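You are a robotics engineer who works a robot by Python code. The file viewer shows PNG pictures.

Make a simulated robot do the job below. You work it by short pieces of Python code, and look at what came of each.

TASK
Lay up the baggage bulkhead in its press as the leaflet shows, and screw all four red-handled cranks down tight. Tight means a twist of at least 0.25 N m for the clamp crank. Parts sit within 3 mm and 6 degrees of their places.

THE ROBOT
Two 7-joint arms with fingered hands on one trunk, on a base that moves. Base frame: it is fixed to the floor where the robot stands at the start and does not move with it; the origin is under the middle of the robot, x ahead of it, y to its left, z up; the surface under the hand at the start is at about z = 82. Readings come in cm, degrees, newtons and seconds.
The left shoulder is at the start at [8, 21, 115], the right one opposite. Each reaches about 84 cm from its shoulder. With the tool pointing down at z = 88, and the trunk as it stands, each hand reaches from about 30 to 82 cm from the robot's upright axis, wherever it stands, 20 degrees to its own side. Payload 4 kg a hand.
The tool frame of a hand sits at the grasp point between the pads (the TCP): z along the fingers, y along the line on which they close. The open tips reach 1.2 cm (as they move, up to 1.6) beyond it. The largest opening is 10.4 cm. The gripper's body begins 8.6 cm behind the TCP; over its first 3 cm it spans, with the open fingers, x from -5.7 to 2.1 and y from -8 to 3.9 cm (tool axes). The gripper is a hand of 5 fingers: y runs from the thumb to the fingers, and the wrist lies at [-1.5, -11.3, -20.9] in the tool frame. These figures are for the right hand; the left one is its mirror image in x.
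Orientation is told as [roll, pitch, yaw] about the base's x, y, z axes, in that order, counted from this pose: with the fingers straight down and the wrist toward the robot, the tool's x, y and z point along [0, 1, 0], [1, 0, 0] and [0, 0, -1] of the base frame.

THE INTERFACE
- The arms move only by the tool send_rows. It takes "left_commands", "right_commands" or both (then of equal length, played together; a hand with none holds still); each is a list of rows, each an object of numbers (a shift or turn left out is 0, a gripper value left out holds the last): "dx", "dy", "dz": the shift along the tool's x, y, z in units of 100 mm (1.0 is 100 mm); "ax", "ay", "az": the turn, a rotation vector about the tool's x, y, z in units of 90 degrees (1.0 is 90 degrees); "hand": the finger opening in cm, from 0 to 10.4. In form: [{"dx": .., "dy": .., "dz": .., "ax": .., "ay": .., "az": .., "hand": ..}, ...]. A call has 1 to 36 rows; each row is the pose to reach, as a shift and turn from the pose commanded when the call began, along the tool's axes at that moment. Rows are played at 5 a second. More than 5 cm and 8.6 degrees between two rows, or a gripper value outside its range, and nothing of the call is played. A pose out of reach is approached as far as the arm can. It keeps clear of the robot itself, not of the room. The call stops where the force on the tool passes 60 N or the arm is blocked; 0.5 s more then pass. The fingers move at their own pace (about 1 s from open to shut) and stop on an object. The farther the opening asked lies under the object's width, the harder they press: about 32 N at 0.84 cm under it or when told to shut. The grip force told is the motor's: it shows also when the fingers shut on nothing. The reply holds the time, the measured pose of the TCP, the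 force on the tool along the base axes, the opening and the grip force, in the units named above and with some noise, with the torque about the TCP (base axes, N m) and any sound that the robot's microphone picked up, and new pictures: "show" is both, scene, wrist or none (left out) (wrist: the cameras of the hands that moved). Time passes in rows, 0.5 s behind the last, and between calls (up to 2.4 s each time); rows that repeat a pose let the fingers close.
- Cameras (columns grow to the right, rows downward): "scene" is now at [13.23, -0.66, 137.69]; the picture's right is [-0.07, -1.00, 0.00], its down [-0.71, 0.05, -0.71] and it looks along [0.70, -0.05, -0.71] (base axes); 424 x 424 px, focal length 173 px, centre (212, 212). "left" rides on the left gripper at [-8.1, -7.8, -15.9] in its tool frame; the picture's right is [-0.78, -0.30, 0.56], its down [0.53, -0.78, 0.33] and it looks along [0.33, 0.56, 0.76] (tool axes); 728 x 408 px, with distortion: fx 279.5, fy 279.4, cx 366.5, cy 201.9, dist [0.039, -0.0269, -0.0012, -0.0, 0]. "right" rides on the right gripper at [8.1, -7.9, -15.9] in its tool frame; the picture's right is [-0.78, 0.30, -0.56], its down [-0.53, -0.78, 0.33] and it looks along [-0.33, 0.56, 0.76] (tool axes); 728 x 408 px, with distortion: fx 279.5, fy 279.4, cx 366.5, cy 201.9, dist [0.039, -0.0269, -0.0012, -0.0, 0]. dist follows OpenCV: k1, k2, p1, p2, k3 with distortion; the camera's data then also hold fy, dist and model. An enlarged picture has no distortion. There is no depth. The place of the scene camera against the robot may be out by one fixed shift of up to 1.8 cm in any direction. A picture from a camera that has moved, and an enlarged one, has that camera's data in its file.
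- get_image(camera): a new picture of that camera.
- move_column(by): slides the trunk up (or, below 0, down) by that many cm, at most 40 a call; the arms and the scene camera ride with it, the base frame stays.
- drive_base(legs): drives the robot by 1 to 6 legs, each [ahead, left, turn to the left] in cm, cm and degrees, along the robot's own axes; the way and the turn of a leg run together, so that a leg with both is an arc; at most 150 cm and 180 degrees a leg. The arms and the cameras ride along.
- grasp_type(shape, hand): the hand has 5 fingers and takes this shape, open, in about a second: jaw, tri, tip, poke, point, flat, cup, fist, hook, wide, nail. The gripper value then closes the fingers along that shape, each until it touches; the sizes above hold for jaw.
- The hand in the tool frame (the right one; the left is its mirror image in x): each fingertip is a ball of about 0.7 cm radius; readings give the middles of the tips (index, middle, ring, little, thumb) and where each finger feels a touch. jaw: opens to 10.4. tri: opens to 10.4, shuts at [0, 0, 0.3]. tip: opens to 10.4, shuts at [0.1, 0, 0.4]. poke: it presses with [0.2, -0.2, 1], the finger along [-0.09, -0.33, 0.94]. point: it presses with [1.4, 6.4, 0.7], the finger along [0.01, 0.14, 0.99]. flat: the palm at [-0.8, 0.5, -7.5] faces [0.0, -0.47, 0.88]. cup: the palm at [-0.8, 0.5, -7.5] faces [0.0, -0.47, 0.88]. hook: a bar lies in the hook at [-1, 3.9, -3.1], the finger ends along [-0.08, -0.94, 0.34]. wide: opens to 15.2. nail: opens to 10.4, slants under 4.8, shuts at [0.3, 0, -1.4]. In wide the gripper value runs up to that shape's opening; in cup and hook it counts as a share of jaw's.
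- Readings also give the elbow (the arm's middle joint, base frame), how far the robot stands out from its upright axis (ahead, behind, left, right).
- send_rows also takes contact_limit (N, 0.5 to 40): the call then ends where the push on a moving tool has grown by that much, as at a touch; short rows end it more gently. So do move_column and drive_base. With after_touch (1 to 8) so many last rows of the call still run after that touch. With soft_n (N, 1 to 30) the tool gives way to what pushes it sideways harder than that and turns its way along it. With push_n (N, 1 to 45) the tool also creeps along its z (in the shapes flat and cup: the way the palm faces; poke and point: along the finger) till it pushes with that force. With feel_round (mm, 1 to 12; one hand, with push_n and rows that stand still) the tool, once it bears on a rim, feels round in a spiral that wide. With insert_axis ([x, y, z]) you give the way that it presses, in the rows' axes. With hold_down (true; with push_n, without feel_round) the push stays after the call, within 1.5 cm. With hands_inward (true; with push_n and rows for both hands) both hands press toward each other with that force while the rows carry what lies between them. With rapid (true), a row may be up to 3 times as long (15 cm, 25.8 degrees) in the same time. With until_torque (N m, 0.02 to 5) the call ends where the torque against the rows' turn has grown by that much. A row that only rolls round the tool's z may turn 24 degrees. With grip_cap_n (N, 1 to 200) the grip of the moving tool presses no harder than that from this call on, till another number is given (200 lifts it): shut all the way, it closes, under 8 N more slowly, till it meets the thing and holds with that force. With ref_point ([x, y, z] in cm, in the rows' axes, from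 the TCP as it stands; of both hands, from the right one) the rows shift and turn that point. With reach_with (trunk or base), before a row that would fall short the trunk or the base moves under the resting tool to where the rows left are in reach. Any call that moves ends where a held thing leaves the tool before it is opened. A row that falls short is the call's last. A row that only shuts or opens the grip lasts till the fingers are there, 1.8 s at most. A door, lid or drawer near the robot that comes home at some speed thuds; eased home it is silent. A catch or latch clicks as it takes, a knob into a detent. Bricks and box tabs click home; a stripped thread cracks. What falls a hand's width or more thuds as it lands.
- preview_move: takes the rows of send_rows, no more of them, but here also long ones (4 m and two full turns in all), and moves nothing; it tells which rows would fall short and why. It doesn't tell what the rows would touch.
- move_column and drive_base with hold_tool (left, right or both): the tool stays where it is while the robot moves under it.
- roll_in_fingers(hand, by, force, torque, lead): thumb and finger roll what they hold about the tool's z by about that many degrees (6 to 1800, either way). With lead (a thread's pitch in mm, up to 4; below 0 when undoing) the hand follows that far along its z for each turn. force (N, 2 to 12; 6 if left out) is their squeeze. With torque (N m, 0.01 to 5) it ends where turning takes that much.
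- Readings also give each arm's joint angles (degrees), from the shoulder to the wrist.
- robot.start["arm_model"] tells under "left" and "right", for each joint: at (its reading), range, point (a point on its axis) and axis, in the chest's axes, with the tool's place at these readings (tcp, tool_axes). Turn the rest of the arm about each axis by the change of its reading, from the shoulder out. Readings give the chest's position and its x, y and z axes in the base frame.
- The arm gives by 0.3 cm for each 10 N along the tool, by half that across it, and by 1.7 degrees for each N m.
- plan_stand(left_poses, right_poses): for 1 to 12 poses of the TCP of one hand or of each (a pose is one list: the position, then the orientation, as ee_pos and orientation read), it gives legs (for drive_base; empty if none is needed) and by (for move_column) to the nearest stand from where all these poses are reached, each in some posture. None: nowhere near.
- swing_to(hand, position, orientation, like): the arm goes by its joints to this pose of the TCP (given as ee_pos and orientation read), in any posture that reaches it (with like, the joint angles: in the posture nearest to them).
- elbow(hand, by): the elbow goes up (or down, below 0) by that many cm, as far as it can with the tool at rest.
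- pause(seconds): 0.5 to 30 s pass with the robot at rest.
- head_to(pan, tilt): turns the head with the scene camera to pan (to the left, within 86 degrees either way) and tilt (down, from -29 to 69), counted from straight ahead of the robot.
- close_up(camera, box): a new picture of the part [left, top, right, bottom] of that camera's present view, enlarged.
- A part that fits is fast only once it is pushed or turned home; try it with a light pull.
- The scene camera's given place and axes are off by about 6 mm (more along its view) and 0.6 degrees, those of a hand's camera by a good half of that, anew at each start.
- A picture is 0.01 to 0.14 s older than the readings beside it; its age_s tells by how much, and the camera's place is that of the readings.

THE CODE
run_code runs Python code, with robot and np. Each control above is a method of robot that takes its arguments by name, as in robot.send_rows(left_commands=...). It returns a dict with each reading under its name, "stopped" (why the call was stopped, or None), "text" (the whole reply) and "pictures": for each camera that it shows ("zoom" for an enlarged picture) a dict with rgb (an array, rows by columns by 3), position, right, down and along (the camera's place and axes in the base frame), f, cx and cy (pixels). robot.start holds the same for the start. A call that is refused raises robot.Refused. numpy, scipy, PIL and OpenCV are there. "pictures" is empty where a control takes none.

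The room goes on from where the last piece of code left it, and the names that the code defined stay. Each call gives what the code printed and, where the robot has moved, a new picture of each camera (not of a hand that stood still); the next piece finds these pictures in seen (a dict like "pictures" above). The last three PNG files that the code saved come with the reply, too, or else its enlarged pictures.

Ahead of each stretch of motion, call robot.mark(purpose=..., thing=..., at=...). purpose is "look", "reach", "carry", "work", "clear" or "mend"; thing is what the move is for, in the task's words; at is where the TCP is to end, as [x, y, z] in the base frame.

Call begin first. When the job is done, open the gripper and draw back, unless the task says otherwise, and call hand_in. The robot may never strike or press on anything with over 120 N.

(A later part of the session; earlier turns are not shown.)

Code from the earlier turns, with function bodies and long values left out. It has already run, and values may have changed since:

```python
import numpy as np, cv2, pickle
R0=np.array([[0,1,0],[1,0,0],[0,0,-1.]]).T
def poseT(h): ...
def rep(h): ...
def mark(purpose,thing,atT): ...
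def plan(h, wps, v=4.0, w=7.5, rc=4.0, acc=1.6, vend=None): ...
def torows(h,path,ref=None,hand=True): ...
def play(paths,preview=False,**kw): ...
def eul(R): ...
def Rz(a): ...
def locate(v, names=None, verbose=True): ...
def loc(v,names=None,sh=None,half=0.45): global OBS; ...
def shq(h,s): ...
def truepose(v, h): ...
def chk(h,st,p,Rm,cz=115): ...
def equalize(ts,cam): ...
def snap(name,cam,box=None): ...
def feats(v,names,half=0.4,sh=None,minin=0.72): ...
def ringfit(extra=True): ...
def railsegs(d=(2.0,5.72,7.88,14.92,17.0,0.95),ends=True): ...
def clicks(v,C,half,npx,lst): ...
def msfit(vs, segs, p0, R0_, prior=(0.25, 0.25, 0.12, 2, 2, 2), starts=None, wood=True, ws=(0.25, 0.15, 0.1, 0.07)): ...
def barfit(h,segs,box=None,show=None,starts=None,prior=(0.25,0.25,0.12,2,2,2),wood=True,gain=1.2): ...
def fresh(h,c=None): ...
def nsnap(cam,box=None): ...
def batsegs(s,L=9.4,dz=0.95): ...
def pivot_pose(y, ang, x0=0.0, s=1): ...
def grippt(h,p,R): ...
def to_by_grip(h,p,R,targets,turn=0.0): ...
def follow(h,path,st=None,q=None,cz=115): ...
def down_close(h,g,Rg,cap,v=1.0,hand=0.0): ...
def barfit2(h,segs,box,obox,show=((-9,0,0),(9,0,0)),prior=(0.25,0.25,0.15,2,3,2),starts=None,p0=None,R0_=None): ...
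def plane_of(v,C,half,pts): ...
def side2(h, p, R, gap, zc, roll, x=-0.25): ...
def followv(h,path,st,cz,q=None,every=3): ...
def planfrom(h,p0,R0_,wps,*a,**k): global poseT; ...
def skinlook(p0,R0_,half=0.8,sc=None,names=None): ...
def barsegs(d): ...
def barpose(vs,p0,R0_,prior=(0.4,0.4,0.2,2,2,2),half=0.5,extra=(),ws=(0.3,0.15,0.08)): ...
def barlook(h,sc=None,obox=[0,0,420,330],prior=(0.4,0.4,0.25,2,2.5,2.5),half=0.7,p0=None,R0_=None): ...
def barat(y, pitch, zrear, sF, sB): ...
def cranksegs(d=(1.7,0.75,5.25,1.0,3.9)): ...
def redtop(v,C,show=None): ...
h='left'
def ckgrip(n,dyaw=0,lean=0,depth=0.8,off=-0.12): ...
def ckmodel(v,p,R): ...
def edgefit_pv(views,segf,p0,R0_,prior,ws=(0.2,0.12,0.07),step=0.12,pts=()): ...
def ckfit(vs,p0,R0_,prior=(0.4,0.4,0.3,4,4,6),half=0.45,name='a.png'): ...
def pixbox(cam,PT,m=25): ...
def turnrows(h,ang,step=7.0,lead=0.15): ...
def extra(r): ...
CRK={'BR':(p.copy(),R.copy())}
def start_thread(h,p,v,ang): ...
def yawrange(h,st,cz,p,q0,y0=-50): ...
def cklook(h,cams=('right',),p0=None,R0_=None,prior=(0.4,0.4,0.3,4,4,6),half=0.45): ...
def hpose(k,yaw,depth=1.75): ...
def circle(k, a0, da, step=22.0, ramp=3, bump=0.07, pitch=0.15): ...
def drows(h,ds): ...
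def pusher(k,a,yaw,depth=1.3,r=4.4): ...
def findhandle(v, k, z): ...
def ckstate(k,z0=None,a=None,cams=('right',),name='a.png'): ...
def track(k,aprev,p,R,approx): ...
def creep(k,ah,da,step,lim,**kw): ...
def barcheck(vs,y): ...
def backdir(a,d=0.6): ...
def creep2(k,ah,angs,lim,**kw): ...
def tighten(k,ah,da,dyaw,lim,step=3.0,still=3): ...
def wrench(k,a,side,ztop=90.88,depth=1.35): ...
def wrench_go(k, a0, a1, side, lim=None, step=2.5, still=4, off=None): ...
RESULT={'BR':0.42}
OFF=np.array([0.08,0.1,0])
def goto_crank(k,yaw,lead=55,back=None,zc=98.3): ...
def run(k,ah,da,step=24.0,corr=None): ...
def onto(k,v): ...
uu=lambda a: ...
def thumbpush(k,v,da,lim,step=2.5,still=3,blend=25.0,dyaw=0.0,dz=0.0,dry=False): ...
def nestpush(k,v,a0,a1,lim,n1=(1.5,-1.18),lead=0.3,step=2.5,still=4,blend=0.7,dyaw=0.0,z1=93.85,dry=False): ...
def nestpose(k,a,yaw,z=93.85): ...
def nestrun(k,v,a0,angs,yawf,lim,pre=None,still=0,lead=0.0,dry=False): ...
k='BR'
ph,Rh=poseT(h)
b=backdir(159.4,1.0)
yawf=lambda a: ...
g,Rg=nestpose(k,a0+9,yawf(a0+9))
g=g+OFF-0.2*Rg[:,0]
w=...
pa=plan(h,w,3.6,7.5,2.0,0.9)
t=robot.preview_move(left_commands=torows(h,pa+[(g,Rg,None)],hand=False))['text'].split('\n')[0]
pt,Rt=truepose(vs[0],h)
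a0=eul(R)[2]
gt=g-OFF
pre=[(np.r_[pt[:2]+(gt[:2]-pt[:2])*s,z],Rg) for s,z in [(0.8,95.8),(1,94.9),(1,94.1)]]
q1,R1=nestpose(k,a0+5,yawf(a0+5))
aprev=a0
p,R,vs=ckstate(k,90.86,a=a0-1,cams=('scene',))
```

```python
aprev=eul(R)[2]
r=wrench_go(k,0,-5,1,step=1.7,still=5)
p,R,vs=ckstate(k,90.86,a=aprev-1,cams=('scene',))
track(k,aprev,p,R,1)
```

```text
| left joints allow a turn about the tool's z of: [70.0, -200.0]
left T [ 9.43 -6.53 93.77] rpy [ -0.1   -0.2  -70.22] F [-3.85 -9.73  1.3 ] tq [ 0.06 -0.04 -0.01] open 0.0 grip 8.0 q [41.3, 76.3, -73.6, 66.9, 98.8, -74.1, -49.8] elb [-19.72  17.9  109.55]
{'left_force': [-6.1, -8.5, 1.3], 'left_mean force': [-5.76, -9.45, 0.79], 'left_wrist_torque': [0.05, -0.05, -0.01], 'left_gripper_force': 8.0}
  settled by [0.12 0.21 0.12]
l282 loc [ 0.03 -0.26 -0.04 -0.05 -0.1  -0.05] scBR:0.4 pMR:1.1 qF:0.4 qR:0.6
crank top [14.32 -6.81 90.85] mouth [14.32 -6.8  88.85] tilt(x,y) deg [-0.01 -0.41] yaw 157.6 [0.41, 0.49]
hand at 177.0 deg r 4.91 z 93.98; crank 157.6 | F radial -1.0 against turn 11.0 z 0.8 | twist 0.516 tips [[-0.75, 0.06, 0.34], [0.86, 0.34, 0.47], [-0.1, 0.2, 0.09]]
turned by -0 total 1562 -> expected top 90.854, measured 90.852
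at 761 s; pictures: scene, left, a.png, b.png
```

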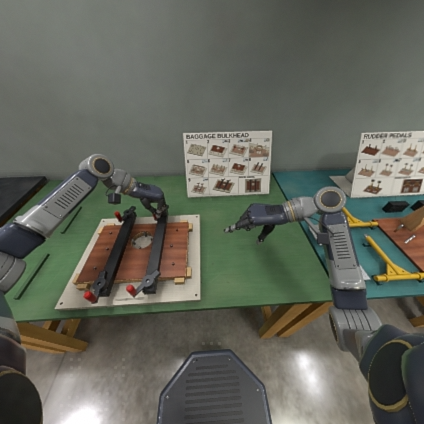

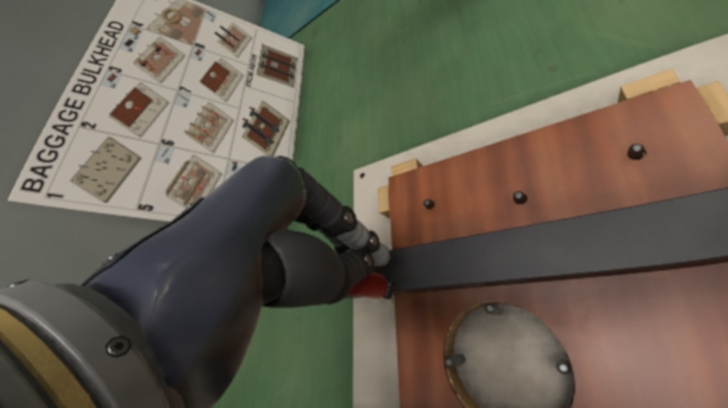

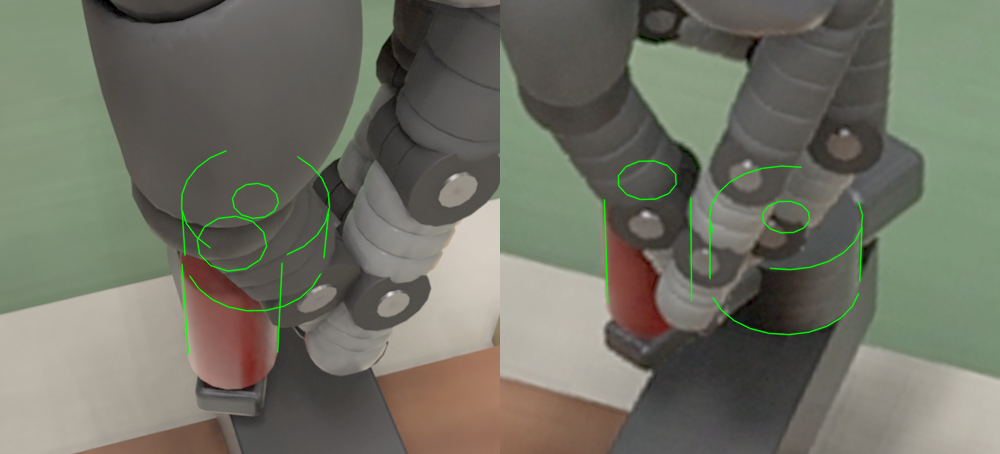

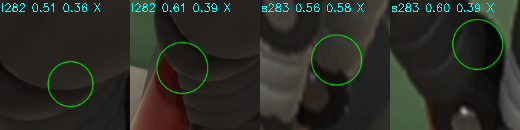

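```python
RESULT['BR']=0.48
k='FL'; a0=-173.5
ph,Rh=poseT(h); b=backdir(157.6,1.1); print(b)
yawf=lambda a:-45+(a-a0)*0.36
g,Rg=nestpose(k,a0+9,yawf(a0+9)); g=g+OFF-0.2*Rg[:,0]
w=[(ph+b+[0,0,0.3],None,None),(np.r_[(ph+b)[:2],98.0],None,None),(np.r_[g[:2],98.0],Rg,None),(np.r_[g[:2],96.8],Rg,None)]
pa=plan(h,w,3.8,7.5,2.0,0.9); print(len(pa)); print([q[0].round(1) for q in pa])
t=robot.preview_move(left_commands=torows(h,pa+[(g,Rg,None)],hand=False))['text'].split('\n')[0]; assert 'every row is in reach' in t,t
mark('reach','front left crank handle',pa[-1][0]); play({h:pa}); fresh(h); rep(h)
p,R,vs=ckstate(k,90.9,a=a0,cams=('right','scene'))
pt,Rt=truepose(vs[0],h); print('true',pt.round(2),'wanted',(g-OFF).round(2))
```

```text
[-0.42 -1.02  0.  ]
15
[array([ 9.3, -6.8, 94. ]), array([ 9.1, -7.3, 95.1]), array([ 8.9, -7.3, 97.2]), array([ 6.8, -6.4, 98. ]), array([ 3.3, -5. , 98. ]), array([-0.2, -3.7, 98. ]), array([-3.6, -2.3, 98. ]), array([-7.1, -0.9, 98. ]), array([-10.4,   0.4,  98. ]), array([-13.1,   1.5,  98. ]), array([-15.4,   2.4,  98. ]), array([-17.3,   3.1,  98. ]), array([-18.5,   3.6,  97.9]), array([-18.7,   3.7,  97.2]), array([-18.7,   3.7,  96.8])]
| left joints allow a turn about the tool's z of: [170.0, -30.0]
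left T [-18.75   3.9   96.88] rpy [  0.    -0.1  -41.62] F [ 0.66 -0.97 -0.4 ] tq [ 0.01 -0.03 -0.03] open 0.0 grip 7.8 q [106.7, 55.0, -70.0, 132.0, 89.5, -92.6, -22.4] elb [-49.3   20.13  99.38]
  settled by [ 0.07  0.05 -0.1 ]
left T [-18.68   3.96  96.78] rpy [ -0.07   0.05 -41.8 ] F [ 0.66 -0.97 -0.4 ] tq [ 0.01 -0.03 -0.03] open 0.0 grip 7.8 q [106.7, 55.0, -70.0, 132.0, 89.5, -92.6, -22.4] elb [-49.3   20.13  99.38]
  settled by [-0.08  0.03  0.02]
l284 loc [-0.02 -0.07 -0.06  0.04 -0.06  0.03] scFR:1.0 scBR:1.1 pFR:1.0 qB:7.2
  settled by [-0.03 -0.13  0.05]
r285 loc [-0.07  0.08 -0.02 -0.02 -0.1   0.02] scFR:0.4 pMR:1.2 pFR:0.6 qB:3.5
rings [-14.33   6.8   90.92] [  -0.     -0.24 -174.13] [0.02 0.01 0.06 0.02]
crank top [-14.31   6.85  90.89] mouth [-14.31   6.85  88.89] tilt(x,y) deg [0.1  0.03] yaw -173.4 [0.59, 0.75, 0.34]
hand at -147.0 deg r 5.35 z 96.86; crank -173.4 | F radial -0.5 against turn 1.0 z -0.4 | twist 0.033 tips [[-0.75, 0.06, 0.34], [0.88, 0.26, 0.29], [0.01, 0.09, 0.05]]
true [-18.79   3.94  96.86] wanted [-18.79   3.57  93.85]
at 773 s; pictures: scene, left, a.png, b.png
```

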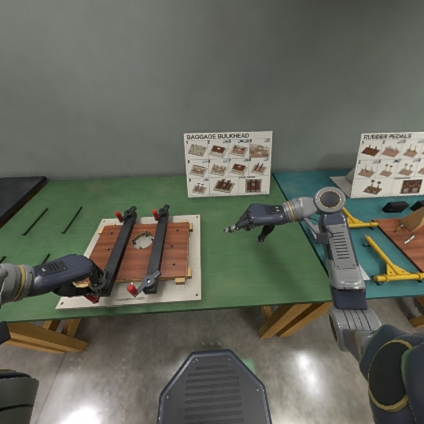

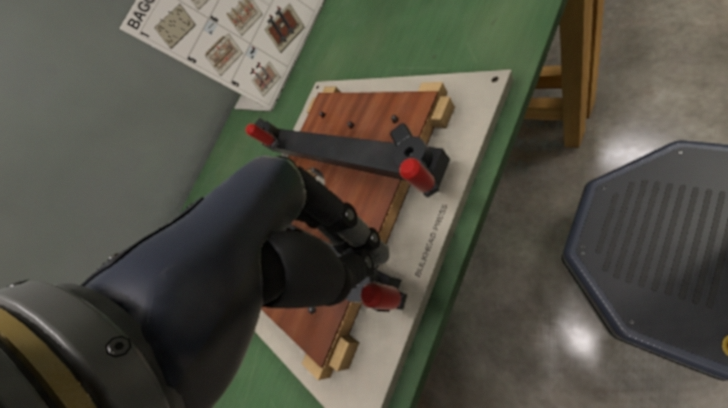

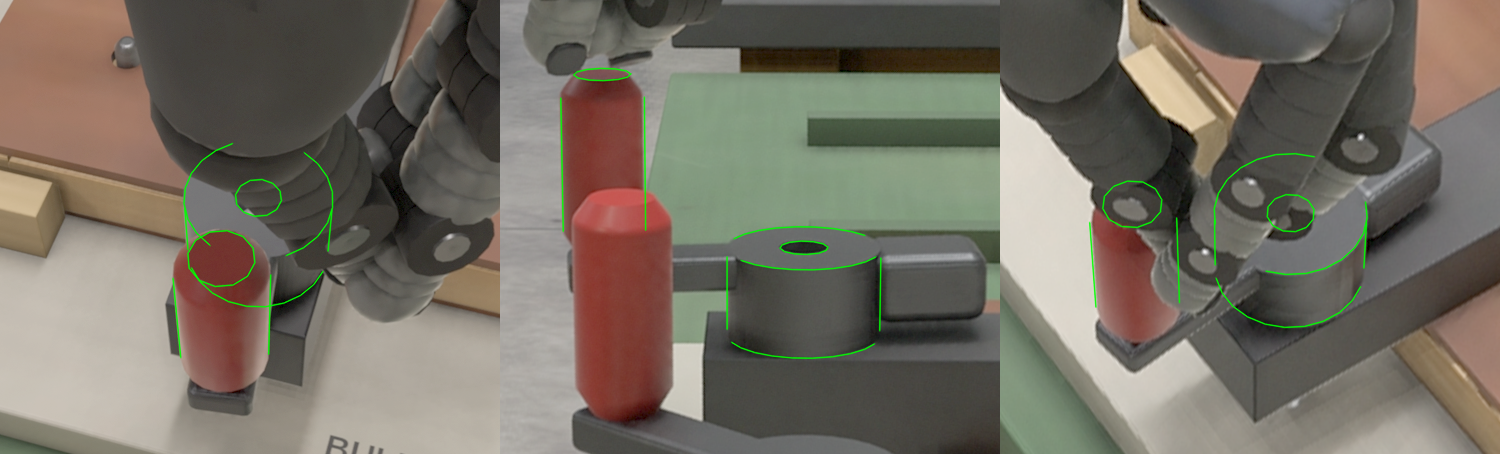

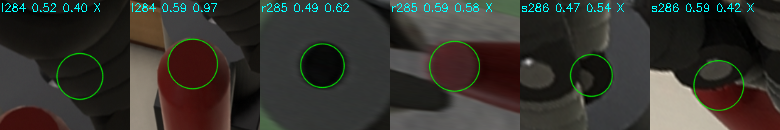

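```python
a0=eul(R)[2]; gt=g-OFF
pre=[(np.r_[pt[:2]+(gt[:2]-pt[:2])*s,z],Rg) for s,z in [(0.8,96.1),(1,95.0),(1,94.1)]]
q1,R1=nestpose(k,a0+5,yawf(a0+5)); pre.append((q1-0.1*R1[:,0],R1))
aprev=a0
r=nestrun(k,vs[0],a0,[-1,2,5,7.5,9.5,11,12],yawf,None,pre=pre,still=5)
p,R,vs=ckstate(k,90.9,a=a0-1,cams=('right','scene'))
track(k,aprev,p,R,1)
```

```text
rows 16 every row is in reach
| left joints allow a turn about the tool's z of: [190.0, -40.0]
left T [-19.15   4.74  93.76] rpy [  0.2   -0.2  -49.52] F [  1.22 -10.62   0.6 ] tq [-0.01 -0.01 -0.06] open 0.0 grip 8.1 q [105.8, 41.0, -67.3, 127.6, 83.3, -104.1, -37.9] elb [-47.26  15.09  93.96]
{'left_force': [-1.4, -10.6, 0.6], 'left_mean force': [-0.81, -10.14, 0.01], 'left_wrist_torque': [-0.01, -0.01, -0.06], 'left_gripper_force': 8.1, 'left_touch': [None, [0.69, 0.11, 0.5], None, None, None]}
  settled by [0.15 0.09 0.2 ]
l287 loc [ 0.11 -0.05  0.03 -0.02  0.01 -0.04] scFR:0.3 scBR:0.2 pFR:0.4
  settled by [ 0.02 -0.03  0.14]
r288 loc [-0.09  0.12 -0.04 -0.05 -0.09  0.06] scFR:0.4 pMR:1.3 pFR:0.4 qB:1.9
rings [-14.29   6.8   90.92] [   0.      0.   -174.42] [-0.02 -0.01]
crank top [-14.29   6.85  90.9 ] mouth [-14.28   6.85  88.9 ] tilt(x,y) deg [-0.24  0.01] yaw -173.7 [0.47, 0.62, 0.43]
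hand at -156.2 deg r 5.21 z 93.90; crank -173.7 | F radial -0.6 against turn 10.2 z 0.0 | twist 0.453 tips [[-0.85, 0.01, 0.38], [0.78, 0.32, 0.54], [-0.13, 0.19, 0.03]]
turned by 0 total 1541 -> expected top 90.863, measured 90.897
at 779 s; pictures: scene, left, a.png, b.png
```

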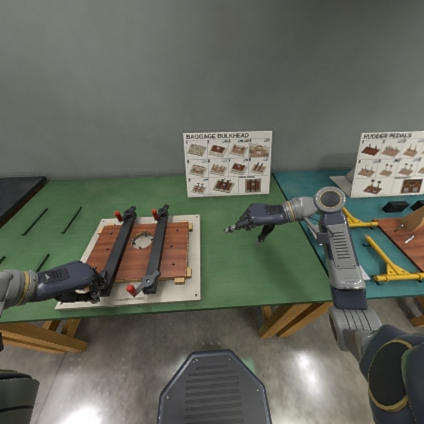

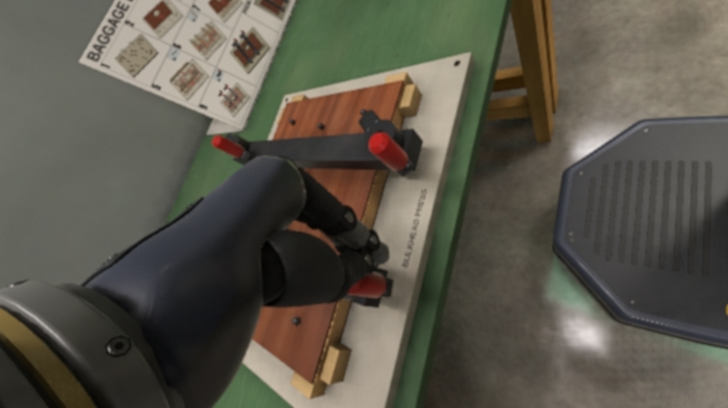

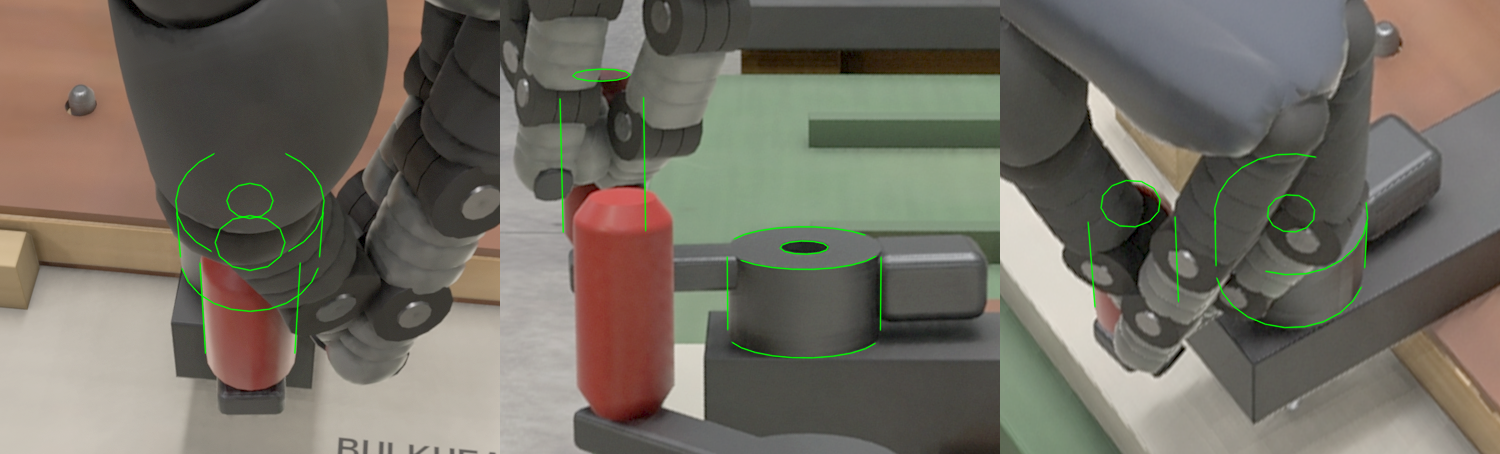

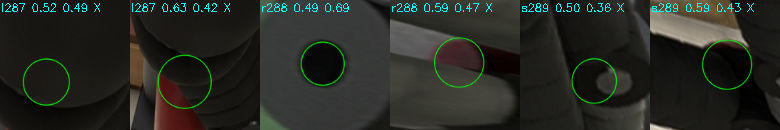

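```python
RESULT['FL']=0.45
ph,Rh=poseT(h); b=backdir(-173.7,1.1); tgt=np.array([-18,28,106.0]); Rg=Rz(-30)@R0
w=[(ph+b+[0,0,0.3],None,0.0),(np.r_[(ph+b)[:2],99.0],None,0.0),(np.array([-19,14,103.5]),Rz(-40)@R0,4.0),(tgt,Rg,9.0)]
pa=plan(h,w,3.6,7.5,2.0,0.9); print(len(pa)); print([(q[0].round(1),q[2]) for q in pa])
t=robot.preview_move(left_commands=torows(h,pa))['text']; print(t)
```

```text
14
[(array([-18.9,   4.3,  94.1]), np.float64(0.0)), (array([-18.9,   3.7,  95.1]), np.float64(0.0)), (array([-18.9,   3.8,  97.4]), np.float64(0.0060947214620100665)), (array([-18.9,   5.1,  99.6]), np.float64(0.5439012541592979)), (array([-18.9,   8.3, 101. ]), np.float64(1.7834478987313398)), (array([-19. ,  11.5, 102.4]), np.float64(3.03454518348651)), (array([-18.9,  14.8, 103.6]), np.float64(4.27949499337349)), (array([-18.7,  18.1, 104.2]), np.float64(5.479620511853887)), (array([-18.5,  21. , 104.8]), np.float64(6.5150495624408595)), (array([-18.3,  23.4, 105.2]), np.float64(7.370999124654583)), (array([-18.2,  25.3, 105.5]), np.float64(8.047432674892438)), (array([-18.1,  26.7, 105.8]), np.float64(8.544366488693885)), (array([-18. ,  27.6, 105.9]), np.float64(8.861962709052175)), (array([-18.,  28., 106.]), np.float64(9.0))]
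every row is in reach
left fingertips at the last pose, as now bent (base frame): [[67.0, 33.7, 105.4], [68.4, 34.7, 105.3], [69.1, 36.4, 112.3], [69.9, 37.3, 112.8], [67.7, 34.1, 105.7]]
at 779 s; pictures: scene
```

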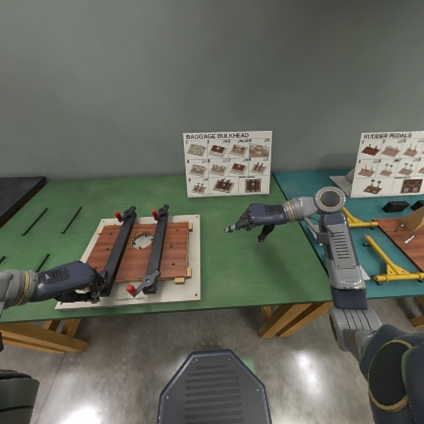

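```python
pa=[(q[0],q[1],0.0 if q[2]<0.3 else q[2]) for q in pa]
mark('clear','crank',tgt); play({h:pa}); fresh(h); rep('left'); rep('right')
from PIL import Image
z1=robot.close_up(camera='scene',box=[50,190,210,320])['pictures']['zoom']['rgb']; Image.fromarray(z1).save('f1.png')
z2=robot.close_up(camera='scene',box=[180,126,276,202])['pictures']['zoom']['rgb']; Image.fromarray(z2).save('f2.png')
z3=robot.get_image(camera='right')['pictures']['right']['rgb']; Image.fromarray(z3).save('f3.png')
```

```text
| left joints allow a turn about the tool's z of: [60.0, -130.0]
left T [-18.11  28.35 105.77] rpy [  0.    -0.1  -29.72] F [-1.02 -0.05 -0.1 ] tq [ 0.01 -0.02 -0.04] open 8.88 grip 0.1 q [99.4, 70.8, -42.5, 85.7, 94.2, -109.7, -45.2] elb [-46.17  24.53 106.21]
  settled by [0.   0.25 0.09]
left T [-18.11  28.6  105.86] rpy [ -0.05   0.07 -29.76] F [-1.02 -0.05 -0.1 ] tq [ 0.01 -0.02 -0.04] open 8.88 grip 0.1 q [99.4, 70.8, -42.5, 85.7, 94.2, -109.7, -45.2] elb [-46.17  24.53 106.21]
right T [ -5.01 -35.05  97.03] rpy [ -0.3  -28.    85.08] F [-0.07  0.29  0.2 ] tq [-0.01 -0.02  0.01] open 10.21 grip 0.1 q [44.6, 36.7, -38.7, 96.0, 91.1, -96.7, -56.8] elb [-29.51 -57.36  92.4 ]
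at 782 s; pictures: scene, left, f1.png, f2.png, f3.png
```

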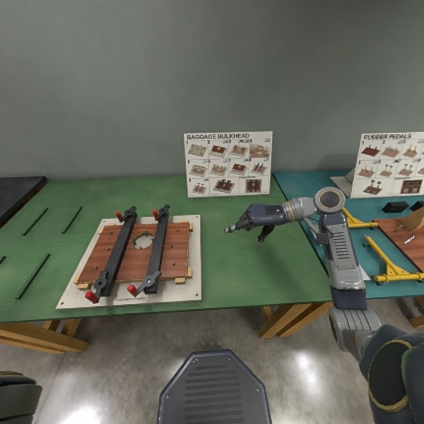

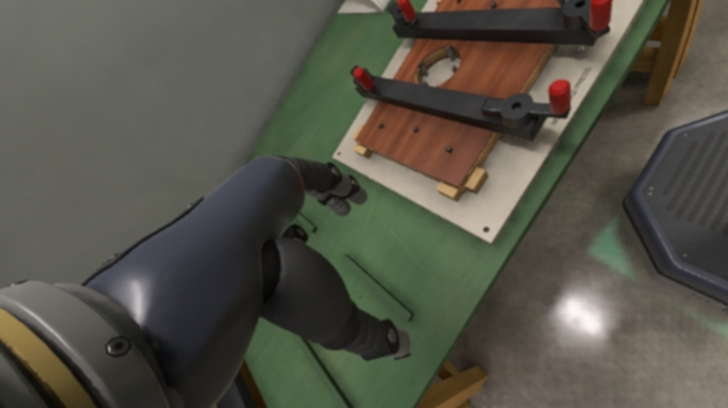

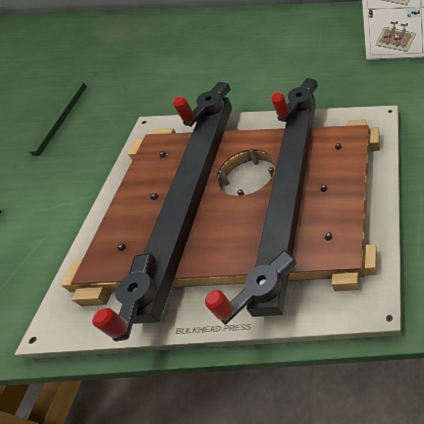

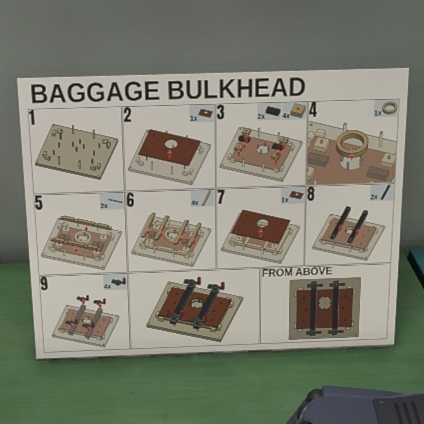

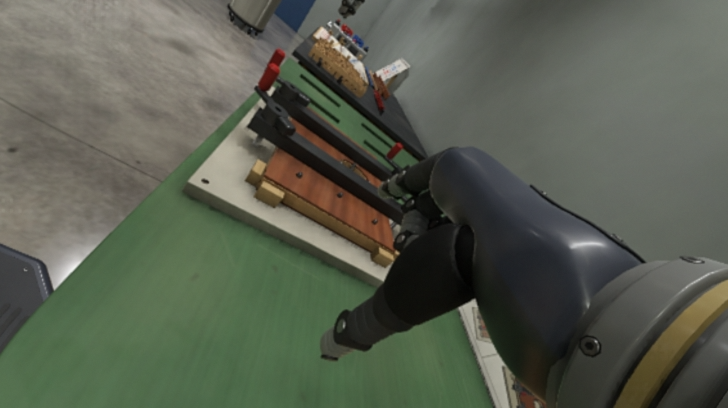

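```python
u=nsnap('scene',[60,195,210,320]); locate(u,verbose=None)
vr=nsnap('right',[140,20,440,300]); loc(vr)
vl=nsnap('left',[320,0,660,260]); loc(vl)
for y in (6.8,-6.8):
    try: barcheck([u,vr,vl],y)
    except Exception as e: print('err',e)
Image.fromarray(robot.close_up(camera='right',box=[225,120,415,280])['pictures']['zoom']['rgb']).save('f1.png')
Image.fromarray(robot.close_up(camera='left',box=[335,0,625,220])['pictures']['zoom']['rgb']).save('f2.png')
a=robot.close_up(camera='scene',box=[66,250,136,310])['pictures']['zoom']['rgb']; b_=robot.close_up(camera='scene',box=[130,250,200,310])['pictures']['zoom']['rgb']
Image.fromarray(np.hstack([a,b_])).resize((2*(a.shape[1]+b_.shape[1])*3//4,a.shape[0]*3//2)).save('f3.png')
```

```text
settled by [-0.11 -0.07  0.09]
r291 loc [-0.01  0.1   0.08 -0.01  0.    0.07] scFR:0.6 pFR:0.6
l292 loc [ 0.14 -0.12 -0.    0.    0.04 -0.01] scFL:0.4 scBL:0.6 qB:0.1 qL:0.8 qR:0.8
fit [ 0.02  6.73 88.86] [ 0.16  0.02 -0.04]  inl ['6 8 4 2 6 8', '7 8 9 2 7 7', '8 7 4 6 2 2']
bar top at studs 88.869 88.859
fit [-0.02 -6.73 88.88] [ 0.18 -0.    0.2 ]  inl ['6 4 6 1 8 9', '7 8 9 4 9 9', '7 7 5 3 2 0']
bar top at studs 88.875 88.878
at 782 s; pictures: f1.png, f2.png, f3.png
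```

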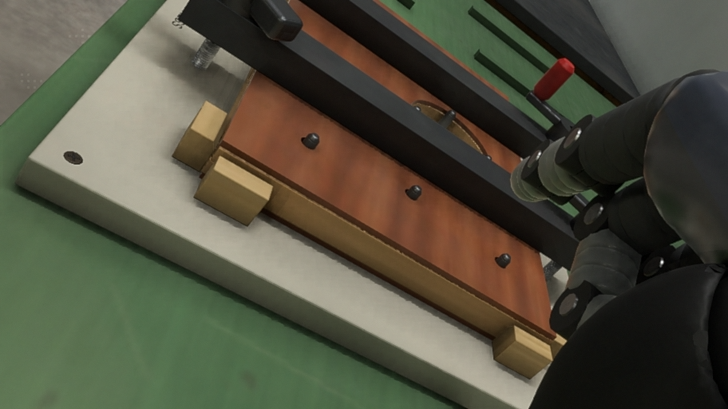

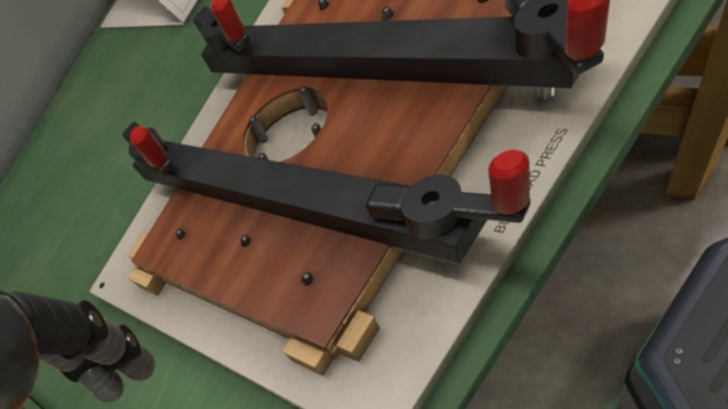

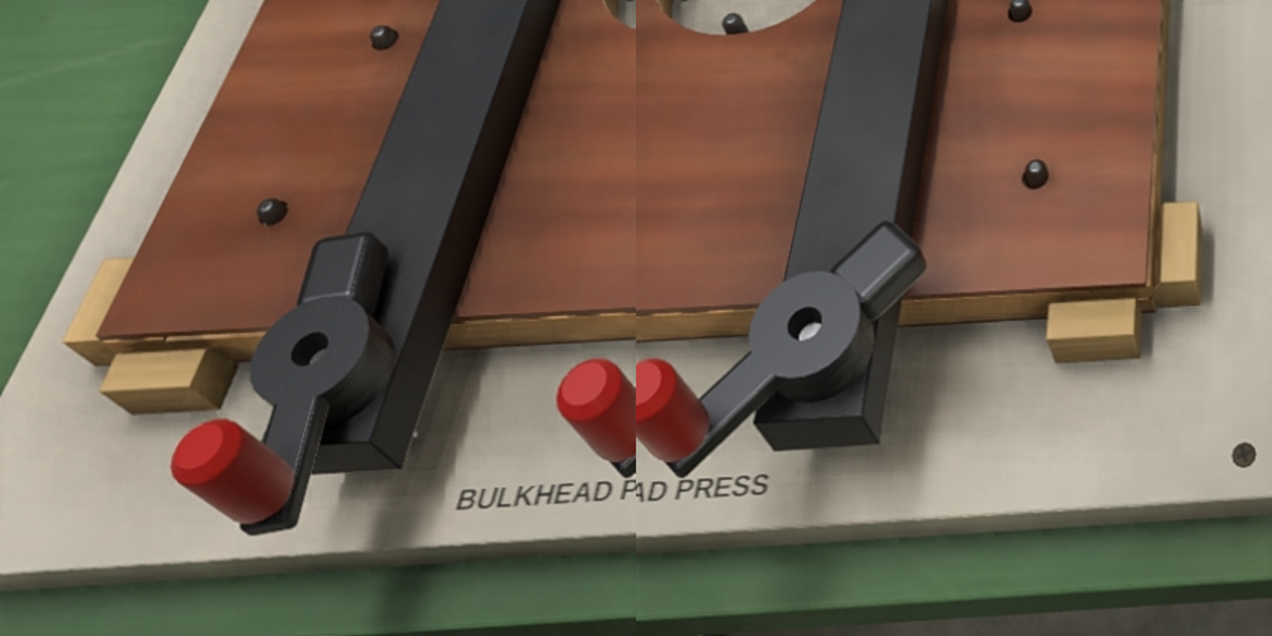

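Request:
hand_in()

```text
Handed in.
```

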